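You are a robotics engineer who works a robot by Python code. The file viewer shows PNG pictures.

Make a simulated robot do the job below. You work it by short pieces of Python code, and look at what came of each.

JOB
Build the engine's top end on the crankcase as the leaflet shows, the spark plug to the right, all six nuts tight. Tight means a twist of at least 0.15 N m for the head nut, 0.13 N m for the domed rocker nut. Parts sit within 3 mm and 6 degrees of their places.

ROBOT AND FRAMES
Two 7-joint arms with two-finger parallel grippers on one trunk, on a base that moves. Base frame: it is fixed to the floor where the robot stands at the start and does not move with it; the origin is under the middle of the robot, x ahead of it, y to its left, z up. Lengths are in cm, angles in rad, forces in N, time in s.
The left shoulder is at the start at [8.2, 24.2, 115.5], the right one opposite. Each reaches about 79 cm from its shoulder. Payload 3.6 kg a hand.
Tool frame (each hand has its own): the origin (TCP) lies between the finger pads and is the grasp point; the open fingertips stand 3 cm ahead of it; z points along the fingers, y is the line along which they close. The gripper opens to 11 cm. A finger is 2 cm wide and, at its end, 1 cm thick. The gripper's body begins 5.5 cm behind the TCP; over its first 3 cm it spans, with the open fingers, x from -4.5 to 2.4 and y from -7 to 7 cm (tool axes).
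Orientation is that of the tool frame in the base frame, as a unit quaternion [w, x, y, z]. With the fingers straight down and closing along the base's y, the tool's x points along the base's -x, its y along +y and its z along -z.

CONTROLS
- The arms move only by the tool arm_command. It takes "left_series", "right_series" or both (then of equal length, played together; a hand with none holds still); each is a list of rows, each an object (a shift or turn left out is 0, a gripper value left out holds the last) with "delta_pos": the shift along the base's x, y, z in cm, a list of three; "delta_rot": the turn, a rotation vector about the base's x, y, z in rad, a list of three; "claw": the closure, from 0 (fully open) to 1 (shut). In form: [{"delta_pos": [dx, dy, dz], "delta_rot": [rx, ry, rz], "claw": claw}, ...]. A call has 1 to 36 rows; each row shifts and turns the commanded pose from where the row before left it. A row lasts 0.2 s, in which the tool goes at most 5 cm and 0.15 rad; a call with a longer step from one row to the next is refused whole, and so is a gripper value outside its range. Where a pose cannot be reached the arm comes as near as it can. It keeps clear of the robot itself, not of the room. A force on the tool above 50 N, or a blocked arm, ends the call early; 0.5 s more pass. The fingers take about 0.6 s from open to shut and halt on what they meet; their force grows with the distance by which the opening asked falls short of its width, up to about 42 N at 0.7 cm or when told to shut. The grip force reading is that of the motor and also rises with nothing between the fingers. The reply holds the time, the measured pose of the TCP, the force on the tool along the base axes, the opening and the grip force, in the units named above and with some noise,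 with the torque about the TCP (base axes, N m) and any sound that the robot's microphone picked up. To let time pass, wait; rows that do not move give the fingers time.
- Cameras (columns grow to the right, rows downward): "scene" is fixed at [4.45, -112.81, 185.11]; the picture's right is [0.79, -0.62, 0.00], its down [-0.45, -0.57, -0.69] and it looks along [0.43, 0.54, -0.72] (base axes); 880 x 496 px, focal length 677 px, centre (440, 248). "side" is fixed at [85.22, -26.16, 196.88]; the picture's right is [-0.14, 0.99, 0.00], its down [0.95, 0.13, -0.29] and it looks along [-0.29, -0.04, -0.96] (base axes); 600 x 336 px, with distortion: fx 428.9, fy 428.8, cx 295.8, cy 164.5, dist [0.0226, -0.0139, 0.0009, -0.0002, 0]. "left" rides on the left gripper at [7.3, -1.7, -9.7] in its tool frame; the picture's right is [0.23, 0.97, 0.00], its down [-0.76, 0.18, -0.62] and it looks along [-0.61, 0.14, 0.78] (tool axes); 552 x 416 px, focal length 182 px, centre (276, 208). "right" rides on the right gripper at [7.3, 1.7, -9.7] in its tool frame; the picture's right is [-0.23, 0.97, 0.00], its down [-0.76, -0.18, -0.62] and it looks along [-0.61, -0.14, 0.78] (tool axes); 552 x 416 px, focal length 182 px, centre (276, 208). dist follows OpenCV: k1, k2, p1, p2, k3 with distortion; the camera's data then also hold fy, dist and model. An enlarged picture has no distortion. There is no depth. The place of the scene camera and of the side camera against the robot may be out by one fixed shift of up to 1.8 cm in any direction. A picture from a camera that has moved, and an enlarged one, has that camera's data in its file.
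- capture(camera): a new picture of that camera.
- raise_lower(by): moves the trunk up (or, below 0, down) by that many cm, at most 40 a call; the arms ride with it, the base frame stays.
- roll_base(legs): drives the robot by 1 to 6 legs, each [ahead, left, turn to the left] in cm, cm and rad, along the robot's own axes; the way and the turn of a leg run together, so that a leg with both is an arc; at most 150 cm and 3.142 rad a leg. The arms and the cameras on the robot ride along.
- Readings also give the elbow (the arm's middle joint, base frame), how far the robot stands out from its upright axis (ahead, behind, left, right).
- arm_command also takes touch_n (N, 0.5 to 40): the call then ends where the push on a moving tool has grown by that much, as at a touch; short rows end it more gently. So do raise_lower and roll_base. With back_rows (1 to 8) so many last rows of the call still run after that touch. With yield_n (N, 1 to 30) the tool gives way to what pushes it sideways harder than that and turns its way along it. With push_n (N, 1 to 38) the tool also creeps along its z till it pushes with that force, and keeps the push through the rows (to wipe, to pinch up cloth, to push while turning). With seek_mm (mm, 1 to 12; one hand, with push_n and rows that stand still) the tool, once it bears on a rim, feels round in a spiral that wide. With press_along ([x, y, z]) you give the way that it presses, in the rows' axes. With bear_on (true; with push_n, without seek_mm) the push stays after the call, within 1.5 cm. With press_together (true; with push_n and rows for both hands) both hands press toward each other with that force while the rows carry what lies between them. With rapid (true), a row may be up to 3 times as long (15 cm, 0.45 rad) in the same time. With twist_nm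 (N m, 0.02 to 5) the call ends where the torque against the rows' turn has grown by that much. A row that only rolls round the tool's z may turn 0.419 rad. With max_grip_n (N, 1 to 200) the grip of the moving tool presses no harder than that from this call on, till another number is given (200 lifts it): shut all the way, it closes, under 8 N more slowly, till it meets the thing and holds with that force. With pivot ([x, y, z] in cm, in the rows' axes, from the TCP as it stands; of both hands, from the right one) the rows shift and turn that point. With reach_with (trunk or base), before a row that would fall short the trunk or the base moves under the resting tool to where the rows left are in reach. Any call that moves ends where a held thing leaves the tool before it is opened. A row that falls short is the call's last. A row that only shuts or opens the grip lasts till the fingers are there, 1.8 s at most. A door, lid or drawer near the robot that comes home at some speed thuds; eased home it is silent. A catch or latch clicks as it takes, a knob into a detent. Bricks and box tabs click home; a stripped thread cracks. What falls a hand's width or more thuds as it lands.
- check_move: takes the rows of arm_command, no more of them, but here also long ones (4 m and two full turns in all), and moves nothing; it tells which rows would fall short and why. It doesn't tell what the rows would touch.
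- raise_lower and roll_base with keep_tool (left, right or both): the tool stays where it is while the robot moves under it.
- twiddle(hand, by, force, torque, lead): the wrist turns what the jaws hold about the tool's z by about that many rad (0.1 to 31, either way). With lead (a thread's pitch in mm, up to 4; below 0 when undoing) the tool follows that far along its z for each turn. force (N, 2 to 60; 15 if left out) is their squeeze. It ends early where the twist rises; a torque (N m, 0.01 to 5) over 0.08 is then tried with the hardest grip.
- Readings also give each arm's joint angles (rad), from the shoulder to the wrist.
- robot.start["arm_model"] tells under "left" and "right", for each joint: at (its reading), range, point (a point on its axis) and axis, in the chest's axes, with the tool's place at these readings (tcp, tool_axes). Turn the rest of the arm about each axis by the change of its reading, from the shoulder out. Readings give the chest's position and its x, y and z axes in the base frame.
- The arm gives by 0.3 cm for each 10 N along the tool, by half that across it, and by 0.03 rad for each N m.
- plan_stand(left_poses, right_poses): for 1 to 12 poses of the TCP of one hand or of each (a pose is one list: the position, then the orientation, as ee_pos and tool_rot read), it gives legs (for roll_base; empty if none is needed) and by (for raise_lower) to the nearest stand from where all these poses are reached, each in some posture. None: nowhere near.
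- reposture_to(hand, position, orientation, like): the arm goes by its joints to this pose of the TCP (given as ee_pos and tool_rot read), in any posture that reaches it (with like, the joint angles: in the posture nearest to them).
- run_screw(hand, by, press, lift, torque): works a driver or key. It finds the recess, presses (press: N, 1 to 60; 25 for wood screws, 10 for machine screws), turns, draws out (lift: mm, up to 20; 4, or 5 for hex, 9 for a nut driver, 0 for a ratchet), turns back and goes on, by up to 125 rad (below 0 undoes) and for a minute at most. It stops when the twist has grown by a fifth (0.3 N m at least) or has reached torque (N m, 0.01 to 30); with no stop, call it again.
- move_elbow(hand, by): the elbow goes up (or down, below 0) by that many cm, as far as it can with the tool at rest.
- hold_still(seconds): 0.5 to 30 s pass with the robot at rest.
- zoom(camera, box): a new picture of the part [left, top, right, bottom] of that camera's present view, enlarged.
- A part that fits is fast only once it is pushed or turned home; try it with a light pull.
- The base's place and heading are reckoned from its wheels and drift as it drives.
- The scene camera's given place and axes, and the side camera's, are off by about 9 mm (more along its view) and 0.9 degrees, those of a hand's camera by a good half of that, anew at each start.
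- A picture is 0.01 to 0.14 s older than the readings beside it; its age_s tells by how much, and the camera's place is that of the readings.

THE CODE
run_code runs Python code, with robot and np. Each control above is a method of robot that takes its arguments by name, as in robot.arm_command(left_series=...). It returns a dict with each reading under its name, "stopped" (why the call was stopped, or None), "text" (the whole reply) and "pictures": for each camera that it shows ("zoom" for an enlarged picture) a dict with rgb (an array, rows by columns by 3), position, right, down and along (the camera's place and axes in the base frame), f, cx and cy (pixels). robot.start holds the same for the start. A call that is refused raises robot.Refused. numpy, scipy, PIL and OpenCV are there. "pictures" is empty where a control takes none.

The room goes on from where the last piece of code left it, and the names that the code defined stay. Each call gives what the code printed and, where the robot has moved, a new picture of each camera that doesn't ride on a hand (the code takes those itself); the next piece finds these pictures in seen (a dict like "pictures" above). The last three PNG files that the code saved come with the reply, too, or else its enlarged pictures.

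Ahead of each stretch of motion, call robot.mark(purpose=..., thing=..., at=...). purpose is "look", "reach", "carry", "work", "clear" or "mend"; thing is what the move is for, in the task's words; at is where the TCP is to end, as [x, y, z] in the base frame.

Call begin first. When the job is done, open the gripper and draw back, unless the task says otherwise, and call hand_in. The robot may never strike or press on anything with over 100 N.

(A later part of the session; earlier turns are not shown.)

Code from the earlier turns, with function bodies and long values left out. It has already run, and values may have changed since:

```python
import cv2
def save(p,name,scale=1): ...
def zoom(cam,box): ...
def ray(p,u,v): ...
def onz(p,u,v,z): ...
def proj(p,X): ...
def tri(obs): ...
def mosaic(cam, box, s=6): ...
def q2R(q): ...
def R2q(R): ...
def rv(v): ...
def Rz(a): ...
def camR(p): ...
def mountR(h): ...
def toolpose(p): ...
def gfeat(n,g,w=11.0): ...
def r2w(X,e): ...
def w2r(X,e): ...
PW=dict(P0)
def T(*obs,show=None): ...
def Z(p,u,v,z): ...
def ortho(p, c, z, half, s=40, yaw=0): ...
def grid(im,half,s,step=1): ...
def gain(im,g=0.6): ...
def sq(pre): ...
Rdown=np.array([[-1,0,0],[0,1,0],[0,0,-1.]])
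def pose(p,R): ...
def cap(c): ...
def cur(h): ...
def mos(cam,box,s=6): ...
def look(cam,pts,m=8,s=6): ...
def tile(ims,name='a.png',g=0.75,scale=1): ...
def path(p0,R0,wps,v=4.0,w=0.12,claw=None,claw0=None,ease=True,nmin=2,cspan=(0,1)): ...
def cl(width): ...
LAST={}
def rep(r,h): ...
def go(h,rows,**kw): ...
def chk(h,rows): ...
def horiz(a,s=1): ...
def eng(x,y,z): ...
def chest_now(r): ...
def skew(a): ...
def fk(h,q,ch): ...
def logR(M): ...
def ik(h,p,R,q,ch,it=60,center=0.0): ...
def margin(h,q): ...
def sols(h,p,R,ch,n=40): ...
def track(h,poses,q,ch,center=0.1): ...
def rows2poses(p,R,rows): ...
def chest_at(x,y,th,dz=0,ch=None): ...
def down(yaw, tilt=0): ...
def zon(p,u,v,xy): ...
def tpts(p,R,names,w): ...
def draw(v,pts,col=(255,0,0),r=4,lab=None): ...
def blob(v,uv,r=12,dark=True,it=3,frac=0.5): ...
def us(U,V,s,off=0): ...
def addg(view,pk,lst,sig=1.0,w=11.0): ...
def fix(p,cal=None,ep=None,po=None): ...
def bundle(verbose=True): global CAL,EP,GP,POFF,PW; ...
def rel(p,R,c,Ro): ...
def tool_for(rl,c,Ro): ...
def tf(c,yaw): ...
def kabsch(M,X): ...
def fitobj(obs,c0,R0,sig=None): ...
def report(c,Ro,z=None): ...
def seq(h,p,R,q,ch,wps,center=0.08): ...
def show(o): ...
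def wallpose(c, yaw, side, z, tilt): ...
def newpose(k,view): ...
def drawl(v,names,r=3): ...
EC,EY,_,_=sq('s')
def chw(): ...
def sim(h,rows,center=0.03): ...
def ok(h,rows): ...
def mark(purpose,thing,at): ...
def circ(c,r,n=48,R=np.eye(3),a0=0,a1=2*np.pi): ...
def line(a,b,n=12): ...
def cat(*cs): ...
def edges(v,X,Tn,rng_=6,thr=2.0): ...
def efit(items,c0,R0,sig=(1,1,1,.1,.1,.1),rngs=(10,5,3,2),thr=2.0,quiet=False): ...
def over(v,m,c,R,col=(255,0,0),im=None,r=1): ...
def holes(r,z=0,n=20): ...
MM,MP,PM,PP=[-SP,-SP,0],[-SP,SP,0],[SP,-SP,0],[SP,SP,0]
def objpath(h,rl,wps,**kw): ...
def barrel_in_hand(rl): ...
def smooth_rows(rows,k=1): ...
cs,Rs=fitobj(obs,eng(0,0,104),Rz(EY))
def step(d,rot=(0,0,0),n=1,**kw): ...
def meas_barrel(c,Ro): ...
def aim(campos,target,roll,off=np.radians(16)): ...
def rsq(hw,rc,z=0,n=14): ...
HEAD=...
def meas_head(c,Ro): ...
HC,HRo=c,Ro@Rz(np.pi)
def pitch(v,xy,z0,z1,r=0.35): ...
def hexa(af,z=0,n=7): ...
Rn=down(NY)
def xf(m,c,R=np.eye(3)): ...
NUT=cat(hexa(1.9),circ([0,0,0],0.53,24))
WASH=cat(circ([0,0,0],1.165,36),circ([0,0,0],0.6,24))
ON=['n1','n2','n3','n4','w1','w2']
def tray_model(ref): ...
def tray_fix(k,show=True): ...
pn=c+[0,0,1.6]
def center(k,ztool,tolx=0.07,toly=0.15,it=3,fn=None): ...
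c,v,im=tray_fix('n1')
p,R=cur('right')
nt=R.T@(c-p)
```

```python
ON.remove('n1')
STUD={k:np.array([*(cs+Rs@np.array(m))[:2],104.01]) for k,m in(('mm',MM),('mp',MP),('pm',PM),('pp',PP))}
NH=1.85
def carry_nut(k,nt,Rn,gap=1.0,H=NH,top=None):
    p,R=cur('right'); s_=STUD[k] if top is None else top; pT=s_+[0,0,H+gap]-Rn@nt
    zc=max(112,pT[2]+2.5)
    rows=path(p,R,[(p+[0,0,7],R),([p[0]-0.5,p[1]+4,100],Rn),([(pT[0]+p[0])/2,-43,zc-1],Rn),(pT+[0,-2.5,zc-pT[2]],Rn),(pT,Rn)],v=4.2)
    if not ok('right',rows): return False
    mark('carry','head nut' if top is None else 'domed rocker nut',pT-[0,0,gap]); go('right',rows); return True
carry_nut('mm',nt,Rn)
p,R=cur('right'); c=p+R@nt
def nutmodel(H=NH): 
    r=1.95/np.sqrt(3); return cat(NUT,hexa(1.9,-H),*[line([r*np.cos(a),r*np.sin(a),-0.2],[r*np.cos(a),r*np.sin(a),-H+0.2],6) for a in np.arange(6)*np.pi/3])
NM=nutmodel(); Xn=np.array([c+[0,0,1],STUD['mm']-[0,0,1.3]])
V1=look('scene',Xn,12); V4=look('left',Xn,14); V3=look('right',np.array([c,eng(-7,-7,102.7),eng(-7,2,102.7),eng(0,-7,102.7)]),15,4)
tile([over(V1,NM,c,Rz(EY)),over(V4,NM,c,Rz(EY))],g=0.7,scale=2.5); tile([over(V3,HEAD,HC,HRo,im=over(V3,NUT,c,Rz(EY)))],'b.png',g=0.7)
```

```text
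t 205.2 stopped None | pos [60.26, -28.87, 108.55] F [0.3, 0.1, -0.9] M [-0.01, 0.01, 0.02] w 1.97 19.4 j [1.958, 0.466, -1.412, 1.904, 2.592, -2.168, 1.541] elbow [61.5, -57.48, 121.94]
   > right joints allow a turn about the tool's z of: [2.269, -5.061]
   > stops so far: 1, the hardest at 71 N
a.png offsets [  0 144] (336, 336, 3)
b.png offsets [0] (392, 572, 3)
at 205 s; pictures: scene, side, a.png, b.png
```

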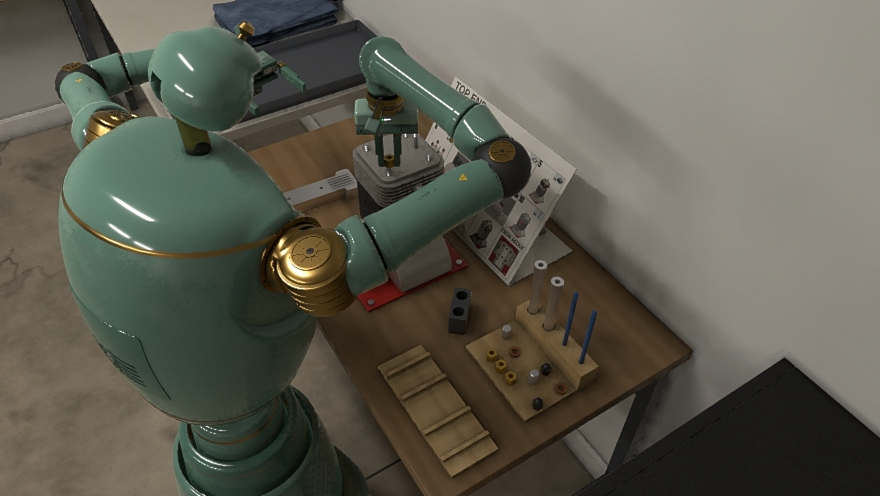

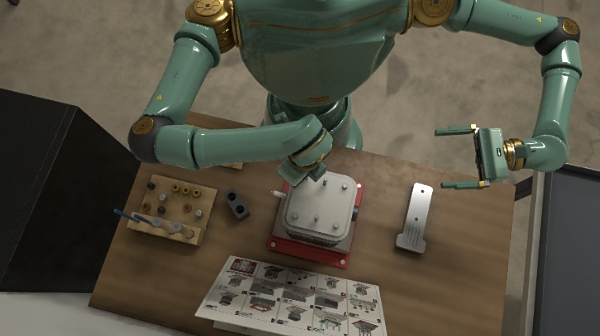

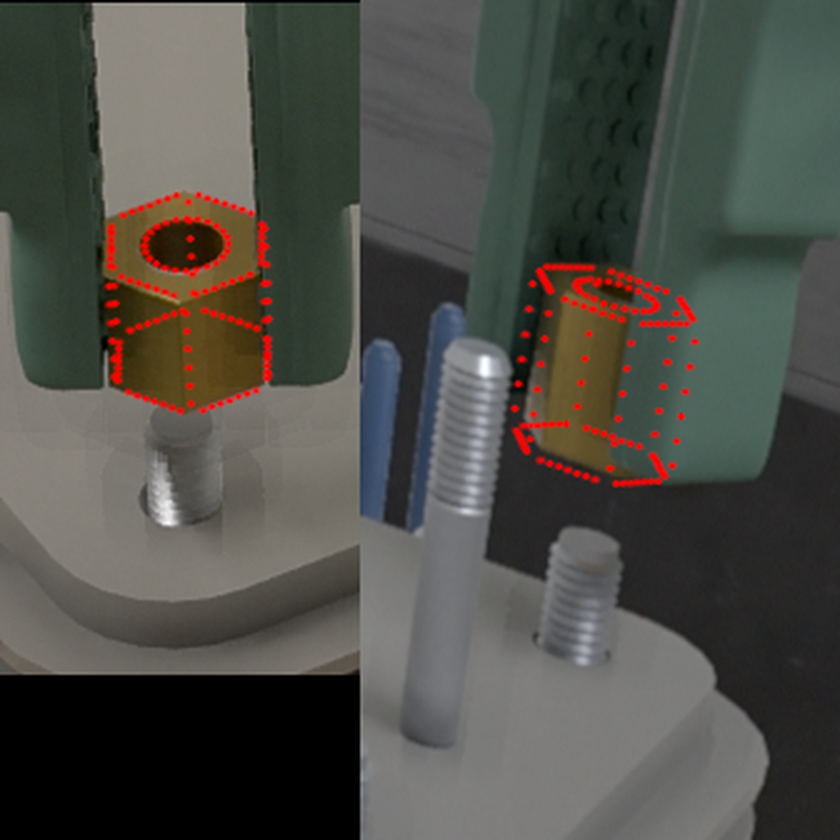

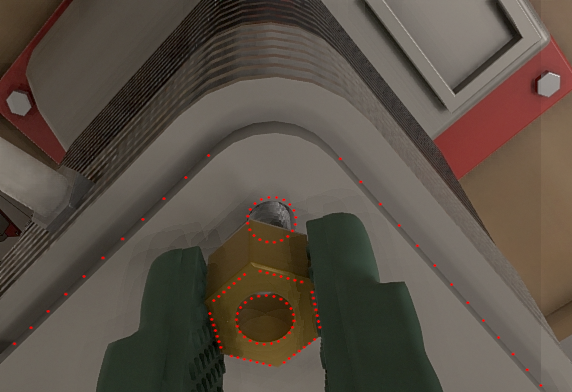

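```python
HZ=102.73; HCc=np.array([HC[0],HC[1],HZ]); HR_=Rz(EY-0.001)
RS={'m':HCc+HR_@[-4.19,0,4.28],'p':HCc+HR_@[4.19,0,4.28]}
DONE=[]
def top_model(ref,skip=()):
    ms=[xf(rsq(6.6,1.9,n=22),HCc-ref,HR_)]
    for k in STUD:
        if k in skip: continue
        if k in DONE: ms.append(circ(np.array([*STUD[k][:2],HZ+NH])-ref,0.53,24))
        else: ms.append(circ(STUD[k]-ref,0.355,24))
    for k in RS: ms.append(circ(RS[k]-ref,0.29,20))
    pkc,pky,a_,b_=sq('pk'); P=[PW['pk_'+j]-ref for j in('mm','mp','pp','pm','mm')]
    ms+= [line(P[i]*.9+P[i+1]*.1,P[i]*.1+P[i+1]*.9,8) for i in range(4)]
    return cat(*ms)
def visible(v,X,w=2.0):
    """drop points hidden by the gripper's body, fingers or the held part"""
    p,R=cur('right'); o=R.T@(fix(v)['position']-p); Q=(X-p)@R; keep=np.ones(len(X),bool)
    boxes=[([-4.5,-5.8,-14],[2.45,5.8,-5.4]),([-1.15,-w/2-1.6,-5.5],[1.15,w/2+1.6,3.1]),([-1.3,-w/2,1],[1.3,w/2,3.55])]
    for lo,hi in boxes:
        d=Q-o; t1=(np.array(lo)-o)/d; t2=(np.array(hi)-o)/d; a=np.minimum(t1,t2).max(1); b=np.maximum(t1,t2).min(1); keep&=~((a<b)&(a<1)&(b>0))
    return keep
def eng_fix(ref,model=None,w=2.0,s=3.5,sig=(.5,.5,.2,.002,.002,.004),rngs=(12,8,4,3,2)):
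    m=model if model is not None else top_model(ref); v0=cap('right'); k=visible(v0,m[0]+ref,w); uv=proj(fix(v0),m[0]+ref)
    k&=(uv[:,0]>40)&(uv[:,0]<510)&(uv[:,1]>8)&(uv[:,1]<260)&((m[0]+ref-fix(v0)['position'])@fix(v0)['along']>2); m=(m[0][k],m[1][k])
    p,R=cur('right'); v=look('right',np.vstack([m[0]+ref,p+1*R[:,2],p+3*R[:,2]]),16,s)
    c,Ro=efit([(v,m)],ref,np.eye(3),sig=sig,rngs=rngs); print('offset',c-ref,np.degrees(logR(Ro)))
    return c,v,over(v,m,c,Ro)
sK,v,im=eng_fix(STUD['mm']); p,R=cur('right')
cn,Rr=efit([(v,NUT)],p+R@nt,R@Rn.T@Rz(EY),sig=[.3,.3,.001,.001,.001,.02],rngs=(8,5,3,2)); print('nut in tool',R.T@(cn-p),'stud in tool',R.T@(sK-p))
tile([over(v,NUT,cn,Rr,(0,255,255),im)],g=0.7)
```

```text
efit n 84 inl 0.92 med 0.13
offset [0.127 0.101 0.001] [-0.031  0.102 -0.017]
efit n 30 inl 0.90 med 0.37
nut in tool [-0.079 -0.02   1.635] stud in tool [-0.209  0.1    4.425]
a.png offsets [0] (654, 623, 3)
at 205 s; pictures: a.png
```

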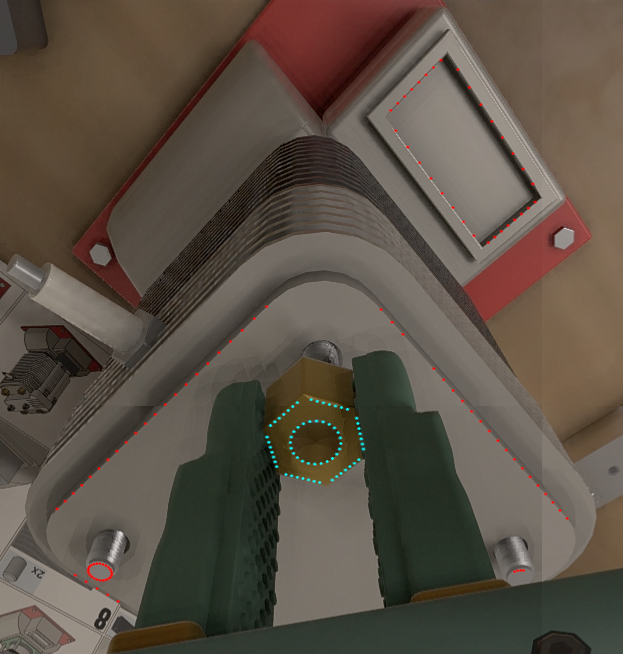

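```python
nt=R.T@(cn-p)
def approach(ref,held,gaps=(0.35,),H=NH,tol=0.06,fn=None):
    """held: top centre of the held part in the tool frame; ends lined up just above ref"""
    for i,g in enumerate(list(gaps)+[gaps[-1]-0.08,gaps[-1]-0.16,None]):
        sK,v,im=(fn or eng_fix)(ref); p,R=cur('right'); e=sK-(p+R@(held+[0,0,H])); print('  target - part',R.T@e)
        if g is None or (i>=len(gaps) and np.hypot(e[0],e[1])<tol): break
        k=1.0 if i==0 else 0.75
        go('right',step([e[0]*k,e[1]*k,e[2]+g],n=2 if i==0 else 1))
    return e,im
e,im=approach(STUD['mm'],nt)
r=go('right',step([0,0,-1.0],n=8),touch_n=4)
sK,v,im=eng_fix(STUD['mm']); p,R=cur('right'); print('stud top - nut bottom (tool)',R.T@(sK-p)-nt-[0,0,NH])
V1=look('scene',Xn,10); V4=look('left',Xn,12); tile([V1,V4],g=0.7,scale=2)
```

```text
efit n 84 inl 0.90 med 0.16
offset [0.128 0.101 0.001] [-0.041  0.108 -0.011]
  target - part [-0.131  0.12   0.941]
t 205.8 stopped None | pos [60.3, -28.77, 108.0] F [0.7, -0.5, -0.5] M [-0.03, -0.04, -0.01] w 1.97 19.4 j [1.944, 0.461, -1.414, 1.904, 2.571, -2.161, 1.538] elbow [61.69, -57.33, 121.35]
   > right joints allow a turn about the tool's z of: [2.269, -5.061]
   > stops so far: 1, the hardest at 71 N
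efit n 82 inl 0.93 med 0.18
offset [ 0.066 -0.051  0.059] [-0.113  0.142 -0.102]
  target - part [0.04  0.042 0.364]
t 207.7 stopped None | pos [60.22, -28.78, 107.02] F [-1.7, -0.9, 0.1] M [-0.02, 0.03, 0.03] w 1.97 19.6 j [1.92, 0.463, -1.417, 1.915, 2.541, -2.149, 1.534] elbow [62.11, -57.5, 120.37]
   > right joints allow a turn about the tool's z of: [2.443, -5.061]
   > stops so far: 1, the hardest at 71 N
efit n 79 inl 0.90 med 0.11
offset [0.114 0.053 0.117] [-0.072  0.1   -0.098]
stud top - nut bottom (tool) [ 0.04  0.04 -0.6 ]
a.png offsets [  0 120] (312, 288, 3)
at 208 s; pictures: scene, side, a.png
```

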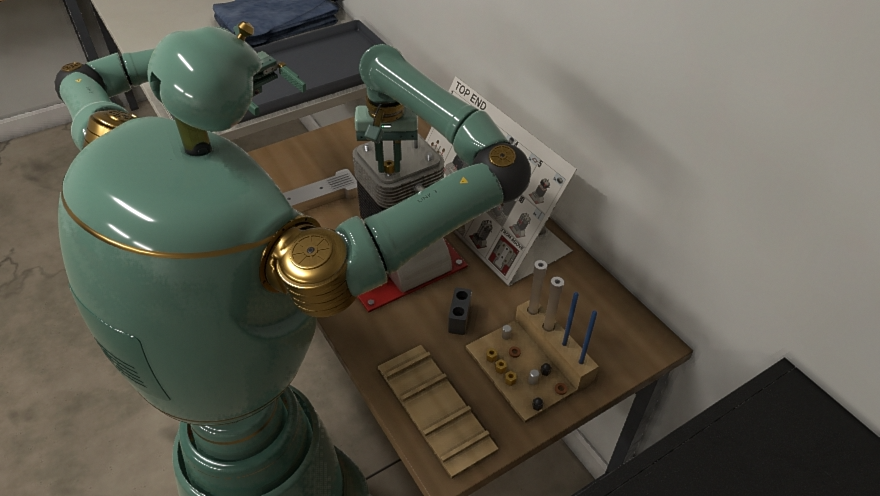

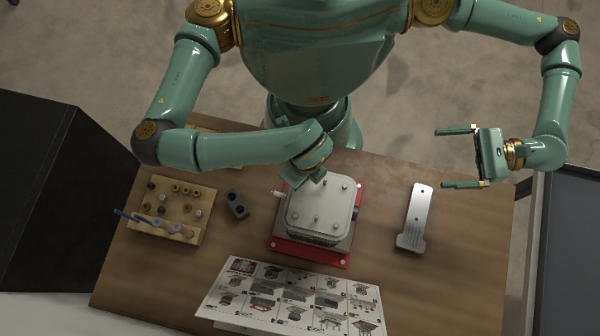

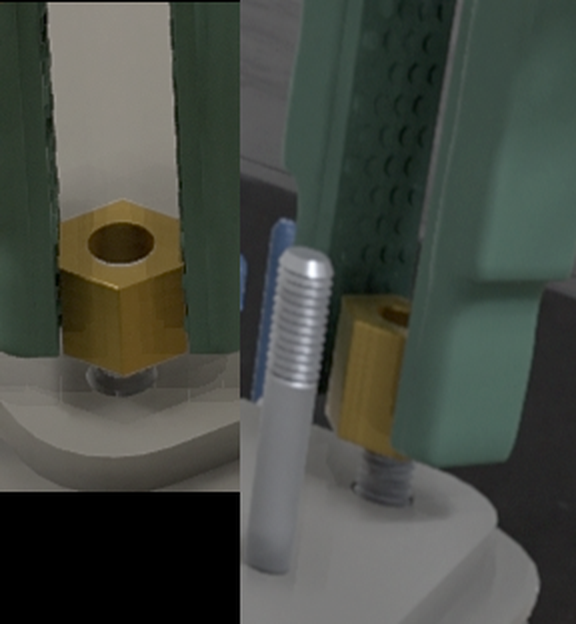

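```python
r=go('right',step([0,0,-0.8],n=8),touch_n=4)
sK,v,im=eng_fix(STUD['mm']); p,R=cur('right'); print('stud top - nut bottom (tool)',R.T@(sK-p)-nt-[0,0,NH])
cn,Rr=efit([(v,NUT)],p+R@nt,R@Rn.T@Rz(EY),sig=[.01,.3,.3,.001,.001,.02],rngs=(8,5,3,2)); print('nut in tool',R.T@(cn-p))
V1=look('scene',Xn,10); V4=look('left',Xn,12); tile([V1,V4],g=0.7,scale=2)
```

```text
t 209.4 stopped stopped in row 6 (right hand): the force on the tool changed by as much as was asked; the commanded pose now lies on the row's line, as far along as the tool got | pos [60.12, -28.81, 106.58] F [-1.6, -0.9, 0.9] M [-0.03, 0.07, 0.01] w 1.97 19.8 j [1.915, 0.463, -1.421, 1.918, 2.532, -2.143, 1.534] elbow [61.86, -57.29, 120.4]
   > right joints allow a turn about the tool's z of: [2.443, -5.061]
   > stops so far: 1, the hardest at 71 N
   > stopped in row 6 (right hand): the force on the tool changed by as much as was asked; the commanded pose now lies on the row's line, as far along as the tool got
efit n 74 inl 0.93 med 0.14
offset [0.187 0.184 0.166] [-0.05   0.033 -0.175]
stud top - nut bottom (tool) [ 0.005 -0.024 -0.89 ]
efit n 33 inl 0.91 med 0.42
nut in tool [-0.054 -0.034  1.597]
a.png offsets [  0 120] (312, 288, 3)
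at 209 s; pictures: scene, side, a.png
```

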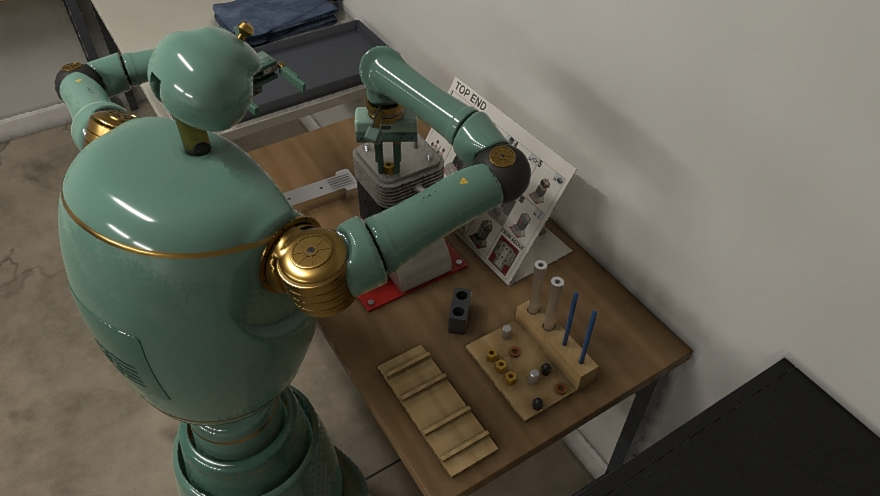

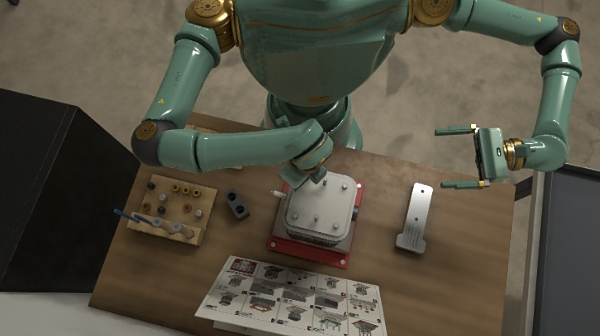

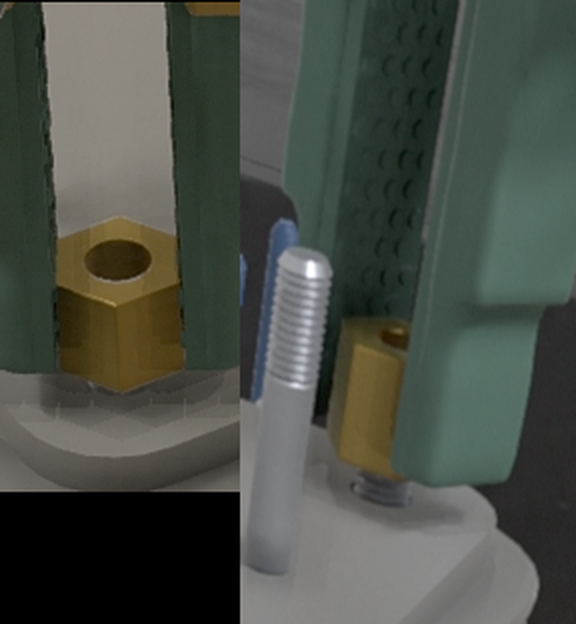

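```python
mark('work','head nut',p-[0,0,0.4])
r=robot.twiddle(hand='right',by=24,force=15,torque=0.23,lead=1.5); rep(r,'right')
V1=look('scene',Xn,10); V4=look('left',Xn,12); tile([V1,V4],g=0.7,scale=2)
```

```text
t 274.1 stopped None | pos [60.15, -28.78, 106.12] F [0.4, -0.2, -0.5] M [0.0, 0.04, 0.03] w 3.16 0.0 j [2.663, 0.237, -2.314, 1.927, 2.733, -1.185, 2.845] elbow [52.42, -53.3, 138.43]
   > stops so far: 1, the hardest at 71 N
   > fingers rolled: 20.944
   > strokes: 8
a.png offsets [  0 120] (318, 288, 3)
at 274 s; pictures: scene, side, a.png
```

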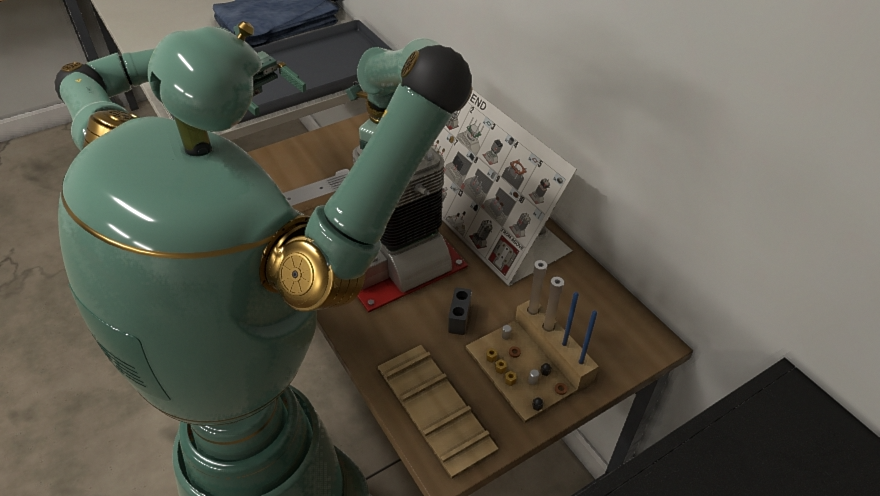

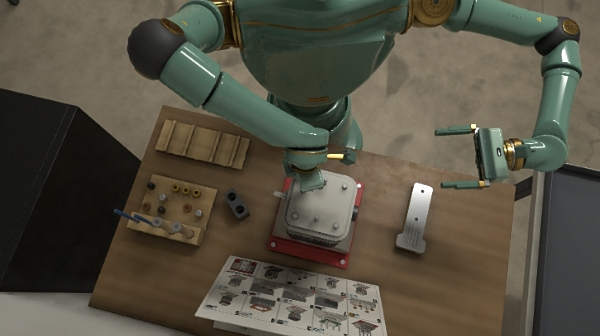

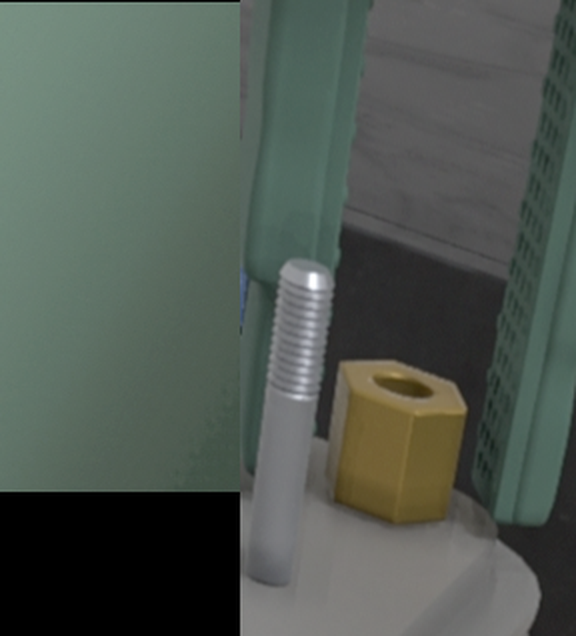

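```python
print({k:v for k,v in r.items() if not k.startswith(('left','right','pictures','text','chest'))})
p,R=cur('right'); print(p,np.degrees(logR(R@Rdown.T)))
V3=look('right',np.array([STUD['mm']+[0,0,0.6],STUD['mm']-[0,0,1.3]]),22,6); V4=look('left',np.array([STUD['mm']+[0,0,0.6],STUD['mm']-[0,0,1.3]]),11)
tile([V3,cv2.resize(V4['rgb'],None,fx=1.6,fy=1.6,interpolation=cv2.INTER_CUBIC)],g=0.7,scale=2)
```

```text
{'stopped': None, 'time': 274.1, 'trunk travel left (down, up)': [-26.9, 49.4], 'robot x, y, heading': [17.43, -31.86, 0.251], 'stands out': [50.7, 30.3, 60.5, 36.1], 'stops so far': '1, the hardest at 71 N', 'fingers rolled': 20.944, 'strokes': 8}
[ 60.004 -28.671 106.218] [  0.188   0.541 -68.154]
a.png offsets [  0 264] (336, 494, 3)
at 274 s; pictures: a.png
```

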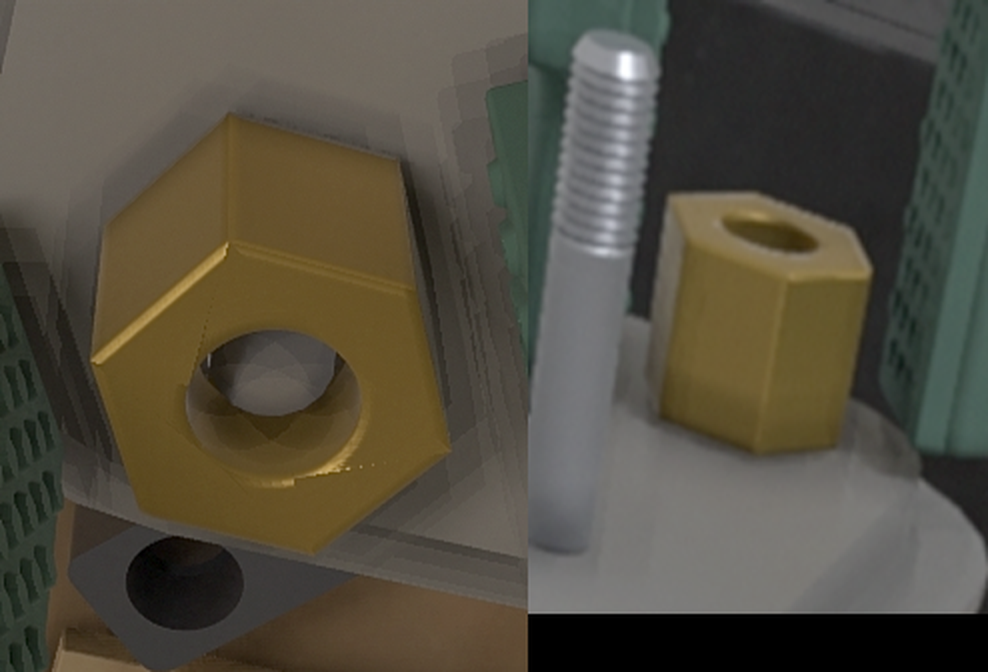

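```python
r=robot.twiddle(hand='right',by=8,force=15,torque=0.23,lead=1.5); rep(r,'right'); print(r['text'])
p,R=cur('right'); print(p,np.degrees(logR(R@Rdown.T)))
V3=look('right',np.array([STUD['mm']+[0,0,0.6],STUD['mm']-[0,0,1.3]]),22,6); V4=look('left',np.array([STUD['mm']+[0,0,0.6],STUD['mm']-[0,0,1.3]]),11)
tile([V3,cv2.resize(V4['rgb'],None,fx=1.6,fy=1.6,interpolation=cv2.INTER_CUBIC)],g=0.7,scale=1.5)
```

```text
t 311.1 stopped the twist at the wrist rose to the torque asked for | pos [60.14, -28.82, 106.03] F [0.4, -0.6, -0.3] M [-0.01, -0.01, 0.01] w 3.12 0.1 j [2.136, 0.469, -1.695, 1.929, 2.485, -1.815, 0.654] elbow [60.48, -57.89, 126.03]
   > stops so far: 1, the hardest at 71 N
   > fingers rolled: 4.468
   > strokes: 5
   > stopped: the twist at the wrist rose to the torque asked for
time: 311.1
left_ee_pos: [52.94, 2.74, 108.13]
left_tool_rot: [0.429, 0.57, -0.495, 0.496]
left_force: [0.1, -0.4, 0.2]
left_mean force: [0.13, -0.11, 0.22]
left_moment: [0.05, -0.02, -0.03]
left_gripper_width: 11.0
left_grasp_force: 0.1
left_joint angles: [1.152, 1.309, -1.007, 1.815, -0.719, 1.447, -1.916]
left_elbow: [21.47, 24.47, 110.8]
right_ee_pos: [60.14, -28.82, 106.03]
right_tool_rot: [0.0, 0.713, -0.701, -0.003]
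right_force: [0.4, -0.6, -0.3]
right_mean force: [0.25, 0.28, -0.03]
right_moment: [-0.01, -0.01, 0.01]
right_gripper_width: 3.12
right_grasp_force: 0.1
right_joint angles: [2.136, 0.469, -1.695, 1.929, 2.485, -1.815, 0.654]
right_elbow: [60.48, -57.89, 126.03]
trunk travel left (down, up): [-26.9, 49.4]
robot x, y, heading: [17.43, -31.86, 0.251]
stands out: [50.7, 30.3, 60.5, 41.7]
chest position: [23.5, -30.26, 115.6]
chest axes: [[0.9544, 0.2406, -0.177], [-0.2445, 0.9697, -0.0002], [0.1716, 0.0434, 0.9842]]
stops so far: 1, the hardest at 71 N
fingers rolled: 4.468
strokes: 5
stopped: the twist at the wrist rose to the torque asked for
[ 59.98  -28.749 106.153] [ 0.301 -0.244 91.106]
a.png offsets [  0 270] (336, 500, 3)
at 311 s; pictures: scene, side, a.png
```

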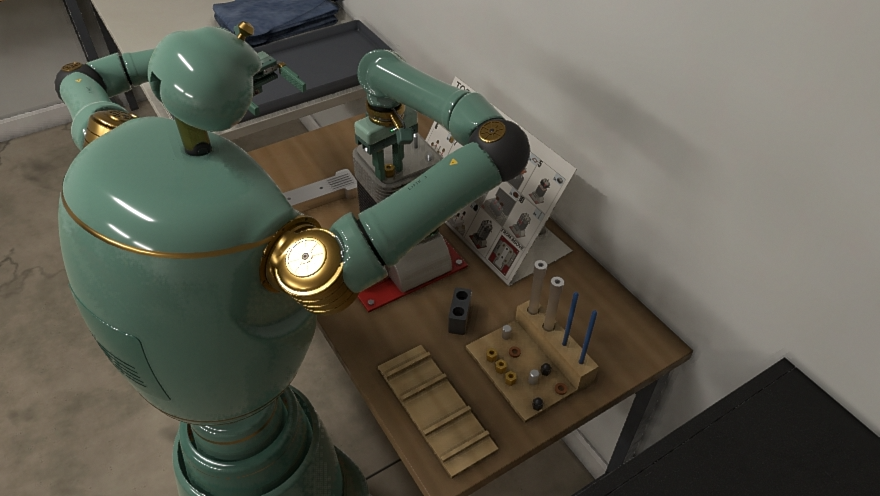

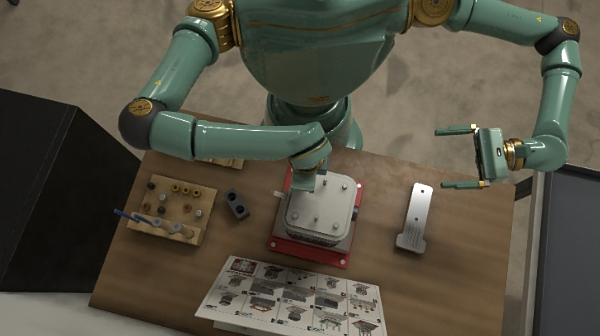

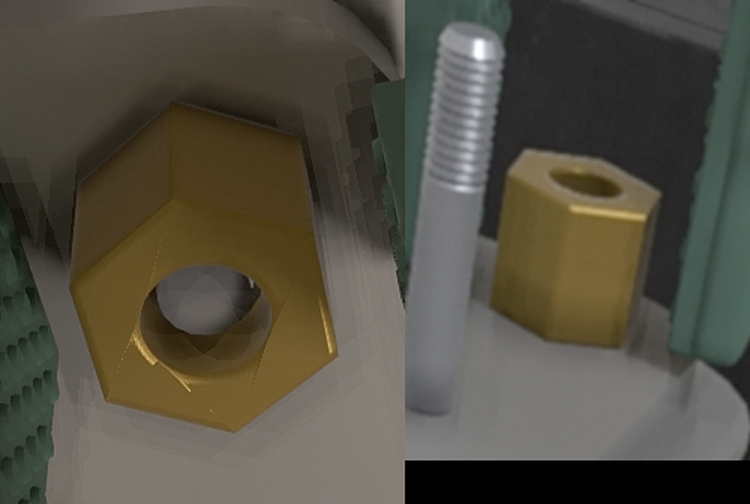

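```python
def nutpose(k,v=None):
    p,R=cur('right'); ref=np.array([*STUD[k][:2],HZ+NH]); v=v or look('right',ref[None],24,6); best=None
    c0,_=efit([(v,circ([0,0,0],0.53,30))],ref,np.eye(3),sig=[.4,.4,.001,.001,.001,.001],rngs=(16,10,5,3),quiet=True)
    for a in np.radians(np.arange(0,60,2)):
        m=hexa(1.9); uv=proj(fix(v),c0+m[0]@Rz(a).T); e=edges(v,c0+m[0]@Rz(a).T,m[1]@Rz(a).T,4); sc_=np.exp(-np.sum((e[0]-uv)**2,1)/6)[e[2]].sum()
        if best is None or sc_>best[0]: best=(sc_,a)
    c,Ro=efit([(v,NUT)],c0,Rz(best[1]),sig=[.4,.4,.001,.001,.001,.05],rngs=(5,3,2),quiet=True); a=logR(Ro)[2]
    ty=np.arctan2(-R[1,0],-R[0,0]); print('nut angle %.1f, hand yaw %.1f, off flats %.1f'%(np.degrees(a),np.degrees(ty),(np.degrees(a-ty)+30)%60-30),'in tool',R.T@(c-p)); return c,a,over(v,NUT,c,Ro)
c,a0,im0=nutpose('mm')
r=go('right',[{'claw':1.0},{},{}],max_grip_n=200)
r=go('right',step([0,0,0],[0,0,-0.15],n=25),twist_nm=0.19)
r2=robot.hold_still(seconds=0.5); rep(r2,'right'); p,R=cur('right'); print('yaw',np.degrees(np.arctan2(-R[1,0],-R[0,0])))
r=go('right',[{'claw':cl(3.2)}])
c,a1,im1=nutpose('mm'); tile([im0,im1],g=0.7)
```

```text
nut angle 21.8, hand yaw 91.1, off flats -9.3 in tool [-0.062 -0.033  1.574]
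t 312.3 stopped None | pos [60.17, -28.85, 106.01] F [1.7, 1.8, 0.4] M [-0.24, 0.11, -0.08] w 1.92 41.7 j [2.136, 0.471, -1.695, 1.932, 2.482, -1.813, 0.656] elbow [60.61, -57.9, 126.12]
   > right joints allow a turn about the tool's z of: [2.967, -4.363]
   > stops so far: 1, the hardest at 71 N
t 313.4 stopped stopped in row 4 (right hand): the torque grew by the amount asked; the commanded pose is now the measured one | pos [60.17, -28.85, 106.01] F [0.9, 2.4, 0.1] M [0.25, -0.1, 0.0] w 1.92 41.5 j [2.138, 0.471, -1.696, 1.93, 2.482, -1.812, 0.661] elbow [60.38, -57.97, 126.07]
   > right joints allow a turn about the tool's z of: [2.967, -4.363]
   > stops so far: 1, the hardest at 71 N
   > stopped in row 4 (right hand): the torque grew by the amount asked; the commanded pose is now the measured one
t 313.9 stopped None | pos [60.17, -28.85, 106.01] F [1.5, 2.0, 0.1] M [-0.16, 0.24, -0.1] w 1.92 41.7 j [2.138, 0.473, -1.695, 1.932, 2.482, -1.812, 0.66] elbow [60.38, -57.97, 126.07]
   > stops so far: 1, the hardest at 71 N
yaw 90.75935629845722
t 314.5 stopped None | pos [60.19, -28.84, 106.01] F [0.8, 0.3, -0.2] M [0.02, -0.01, -0.02] w 3.18 0.1 j [2.14, 0.473, -1.695, 1.93, 2.485, -1.813, 0.66] elbow [60.38, -57.97, 126.07]
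   > right joints allow a turn about the tool's z of: [2.967, -4.363]
   > stops so far: 1, the hardest at 71 N
nut angle 22.5, hand yaw 90.8, off flats -8.2 in tool [-0.142 -0.008  1.584]
a.png offsets [  0 288] (288, 576, 3)
at 315 s; pictures: scene, side, a.png
```

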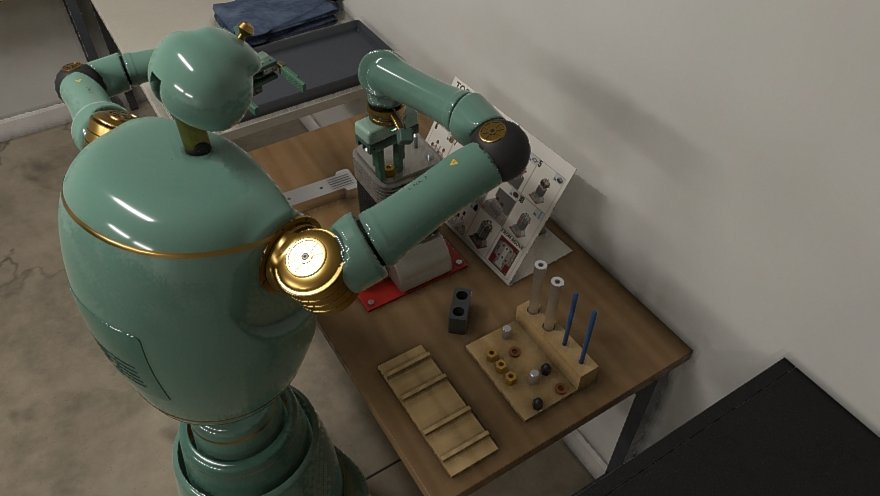

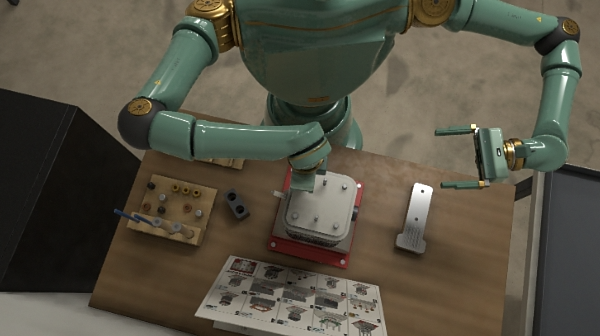

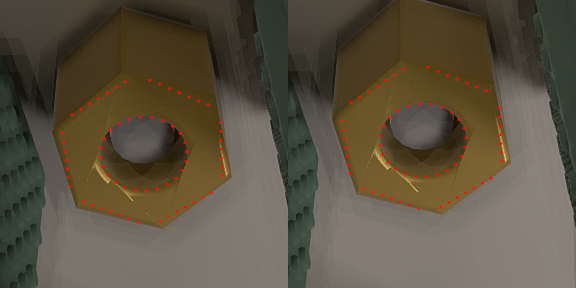

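```python
def nutshot(k): return look('left',np.array([STUD[k]+[0,0,0.6],STUD[k]-[0,0,1.3]]),11)
S0=nutshot('mm')
def brief(r,h='right'): LAST.update({k:v for k,v in r.items() if k!='pictures'}); print(r['time'],r['stopped'],'M',r[h+'_moment'],'F',r[h+'_force'],'w',r[h+'_gripper_width'],r[h+'_grasp_force'],'j7',r[h+'_joint angles'][6],[ (k,v) for k,v in r.items() if 'mean' in k and k.startswith(h)])
r=robot.arm_command(right_series=[{'claw':1.0},{},{}],max_grip_n=28); brief(r)
for i in range(7):
    r=robot.arm_command(right_series=step([0,0,0],[0,0,-0.007])+[{},{}]); brief(r)
    if r['right_moment'][2]>0.19: break
S1=nutshot('mm'); tile([S0,S1],g=0.7,scale=2)
```

```text
315.9 None M [-0.07, 0.08, -0.08] F [1.2, 2.3, 0.0] w 1.91 24.9 j7 0.66 [('right_mean force', [0.08, 0.93, 0.23])]
316.6 None M [-0.02, 0.15, 0.0] F [2.8, 0.9, 1.4] w 1.91 24.6 j7 0.661 [('right_mean force', [1.65, 0.76, 0.84])]
317.3 None M [-0.09, 0.03, 0.16] F [2.0, 1.4, 0.6] w 1.91 24.7 j7 0.663 [('right_mean force', [0.97, 1.42, 1.77])]
318.0 None M [-0.02, 0.07, 0.21] F [3.5, -1.4, -0.2] w 1.91 24.2 j7 0.668 [('right_mean force', [2.77, 0.36, 0.04])]
a.png offsets [  0 144] (192, 288, 3)
at 318 s; pictures: scene, side, a.png
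```

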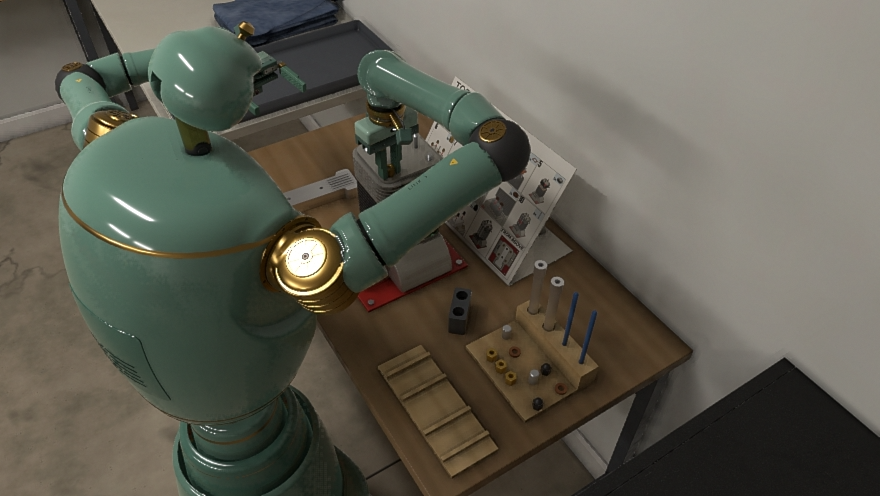

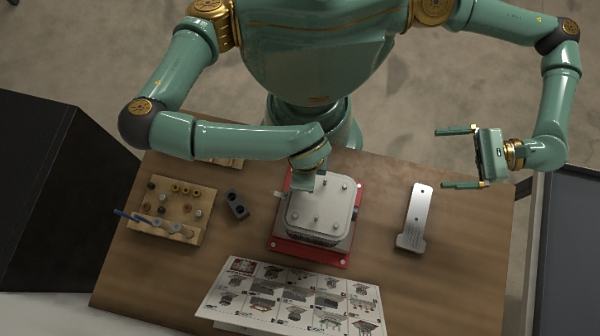

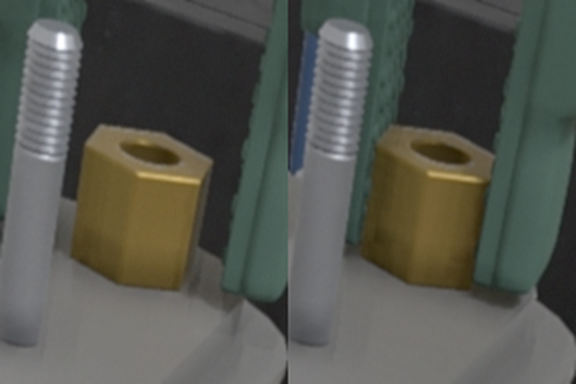

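```python
DONE.append('mm')
def fetch(k,Rg,ztool,opening,what,hover=3.0,pre=None,fn=None,grip=20,tolx=0.07):
    """from over the engine to part k on the tray, centre on it and grip"""
    p,R=cur('right'); pn=PW[k]-Rg[:,2]*ztool; w=logR(Rg@R.T); zc=max(112,p[2]+3)
    wps=[([p[0],p[1],max(p[2]+2,110.8)],R),([p[0]*.7+pn[0]*.3,min(p[1]-7,-35),zc],rv(w*.35)@R),([min(pn[0],63)-0.5,-50,101],rv(w*.9)@R),(pn+[0,0,10],Rg),(pn+[0,0,hover],Rg)] if pre is None else pre
    rows=path(p,R,wps,v=4.2,w=0.135,claw=cl(opening))
    if not ok('right',rows): return None
    mark('reach',what,pn); r=go('right',rows,max_grip_n=200)
    c,v,im=(fn or tray_fix)(k); p,R=cur('right'); e=R.T@(c-p)-[0,0,ztool]; print(' in tool err',e)
    if abs(e[0])>0.8 or abs(e[1])>0.8: tile([im]); return None
    d=R@e; rot=logR(Rg@R.T)
    go('right',step([d[0]*.8,d[1]*.8,d[2]*.4],rot)+step([d[0]*.2,d[1]*.2,d[2]*.4])+step([0,0,d[2]*.2])+[{}])
    c,im=center(k,ztool,tolx=tolx,it=2,fn=fn)
    go('right',[{'claw':1.0}],max_grip_n=grip)
    c,v,im=(fn or tray_fix)(k); p,R=cur('right'); nt=R.T@(c-p); print('gripped; in tool',nt); return nt,v,im
def rep(r,h):
    LAST.update({k:v for k,v in r.items() if k!='pictures'})
    print('t',r.get('time'),'stop:',r['stopped'],'|',r.get(h+'_ee_pos'),'F',r.get(h+'_force'),'M',r.get(h+'_moment'),'w',r.get(h+'_gripper_width'),r.get(h+'_grasp_force'))
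    known=('time','left','right','trunk travel','robot x','stands out','chest ','stops so far: 1,','stopped')
    for l in r['text'].split('\n'):
        if not l.startswith(known): print('   >',l)
mark('clear','head nut',cur('right')[0]+[0,0,5])
r=go('right',[{'claw':cl(3.1)}])
out=fetch('n2',Rn,1.62,3.1,'head nut'); nt,v,im=out; tile([im],g=0.7,scale=0.6)
```

```text
t 318.6 stop: None | [60.03, -28.86, 106.16] F [0.9, 0.4, 0.6] M [0.0, 0.0, 0.05] w 3.1 0.0
t 322.0 stop: None | [61.54, -59.77, 81.25] F [-0.1, -0.7, -0.7] M [0.02, 0.0, 0.0] w 3.1 0.0
efit n 141 inl 0.87 med 0.40
offset [ 0.017 -0.069 -0.148] [ 0.114  0.018 -0.046]
 in tool err [-0.076  0.026  3.029]
t 323.0 stop: None | [61.63, -59.61, 78.35] F [-0.3, -0.1, -0.2] M [0.05, -0.03, 0.0] w 3.1 0.0
efit n 107 inl 0.94 med 0.38
offset [ 0.008  0.02  -0.072] [ 0.02  -0.073  0.047]
 in tool err [ 0.12  -0.105 -0.021]
t 323.3 stop: None | [61.66, -59.67, 78.35] F [0.3, 0.7, 0.7] M [0.03, 0.0, -0.03] w 3.1 0.0
efit n 107 inl 0.94 med 0.37
offset [ 0.143 -0.064 -0.075] [ 0.022 -0.021 -0.019]
 in tool err [ 0.046 -0.017  0.029]
t 324.5 stop: None | [61.66, -59.72, 78.42] F [-0.8, 0.9, 1.1] M [-0.05, 0.01, 0.01] w 1.92 20.5
efit n 130 inl 0.89 med 0.34
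offset [ 0.099 -0.077 -0.056] [ 1.32   0.021 -0.17 ]
gripped; in tool [-0.025  0.002  1.662]
a.png offsets [0] (460, 432, 3)
at 325 s; pictures: scene, side, a.png
```

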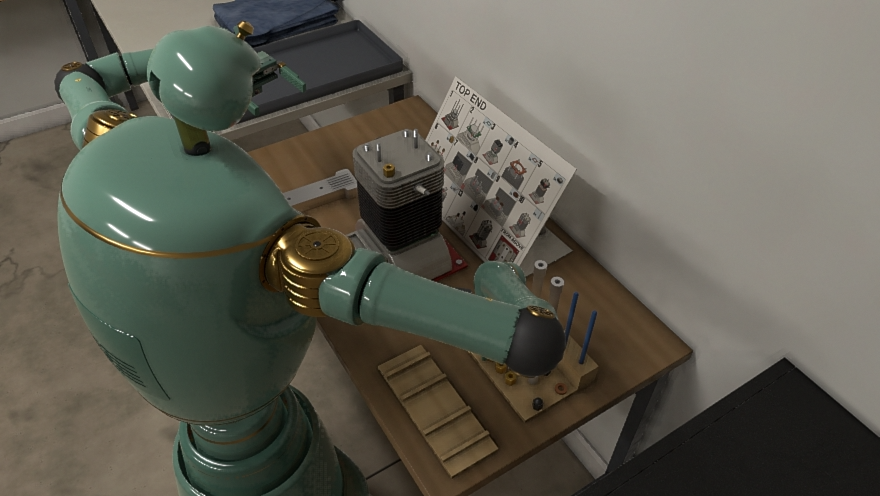

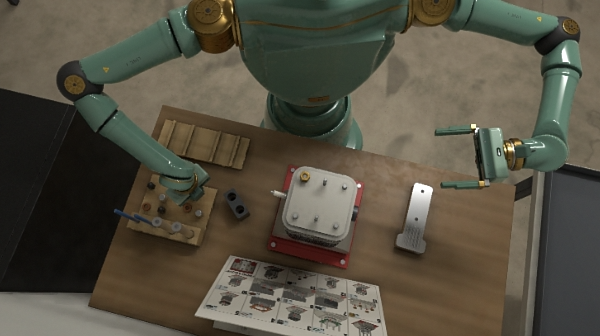

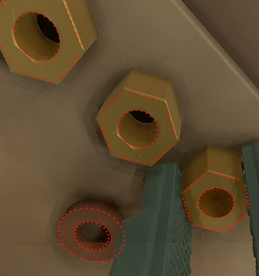

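```python
def carry_nut(k,nt,Rn,gap=1.0,H=NH,top=None,what='head nut'):
    p,R=cur('right'); s_=STUD[k] if top is None else top; pT=s_+[0,0,H+gap]-Rn@nt
    zc=max(112.2,pT[2]+2.5)
    rows=path(p,R,[(p+[0,0,7],R),([min(p[0],63)-0.5,p[1]+3,100],Rn),([(pT[0]+p[0])/2-1,-43,zc-1],Rn),(pT+[0,-4,zc-pT[2]],Rn),(pT+[0,-0.5,2.0],Rn),(pT,Rn)],v=4.2)
    if not ok('right',rows): return False
    mark('carry',what,pT-[0,0,gap+0.9]); go('right',rows); return True
def set_nut(k,nt):
    sK,v,im=eng_fix(STUD[k]); p,R=cur('right')
    cn,Rr=efit([(v,NUT)],p+R@nt,R@Rn.T@Rz(EY),sig=[.3,.3,.001,.001,.001,.02],rngs=(8,5,3,2)); nt=R.T@(cn-p); print('nut in tool',nt)
    e,im2=approach(STUD[k],nt)
    if np.hypot(e[0],e[1])>0.12: tile([im,im2]); return False
    r=go('right',step([0,0,-0.8],n=3)+step([0,0,-0.9],n=7),touch_n=4)
    sK,v,im3=eng_fix(STUD[k]); p,R=cur('right'); e=R.T@(sK-p)-nt-[0,0,NH]; print('stud top - nut bottom',e)
    tile([im,im3,nutshot(k)],g=0.7,scale=0.8); return e[2]<-0.7
ON.remove('n2')
if carry_nut('pp',nt,Rn): good=set_nut('pp',nt)
```

```text
t 328.6 stop: None | [70.36, -20.69, 108.39] F [0.1, -0.1, -0.3] M [-0.02, 0.02, 0.01] w 1.92 20.1
efit n 57 inl 0.86 med 0.15
offset [ 0.242  0.08  -0.038] [0.028 0.081 0.017]
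efit n 32 inl 0.84 med 0.19
nut in tool [-0.037 -0.006  1.662]
efit n 56 inl 0.84 med 0.24
offset [ 0.232  0.085 -0.029] [0.029 0.069 0.08 ]
  target - part [-0.167  0.039  0.905]
t 329.3 stop: None | [70.31, -20.65, 107.92] F [-1.2, 0.1, -0.6] M [0.01, -0.02, 0.02] w 1.92 19.8
efit n 60 inl 0.95 med 0.07
offset [ 0.102  0.121 -0.071] [-0.037 -0.005 -0.015]
  target - part [-0.088 -0.056  0.44 ]
t 330.1 stop: None | [70.36, -20.67, 107.7] F [0.2, -0.1, 0.4] M [0.0, -0.03, 0.04] w 1.92 20.1
efit n 52 inl 0.94 med 0.14
offset [0.035 0.071 0.054] [-0.046  0.017 -0.111]
  target - part [ 0.111 -0.     0.186]
t 330.4 stop: None | [70.36, -20.67, 107.71] F [-0.5, -0.2, -0.2] M [0.02, 0.03, -0.03] w 1.92 21.0
efit n 61 inl 0.90 med 0.09
offset [ 0.1    0.123 -0.078] [ 0.066  0.038 -0.11 ]
  target - part [ 0.037 -0.028  0.317]
t 332.2 stop: stopped in row 6 (right hand): the force on the tool changed by as much as was asked; the commanded pose now lies on the row's line, as far along as the tool got | [70.48, -20.78, 106.74] F [1.7, 0.8, 0.0] M [0.0, -0.06, -0.02] w 1.92 20.2
efit n 52 inl 0.94 med 0.11
offset [0.065 0.055 0.02 ] [ 0.015 -0.034 -0.261]
stud top - nut bottom [ 0.047 -0.014 -0.771]
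a.png offsets [   0  980 2072] (728, 2210, 3)
at 332 s; pictures: scene, side, a.png
```

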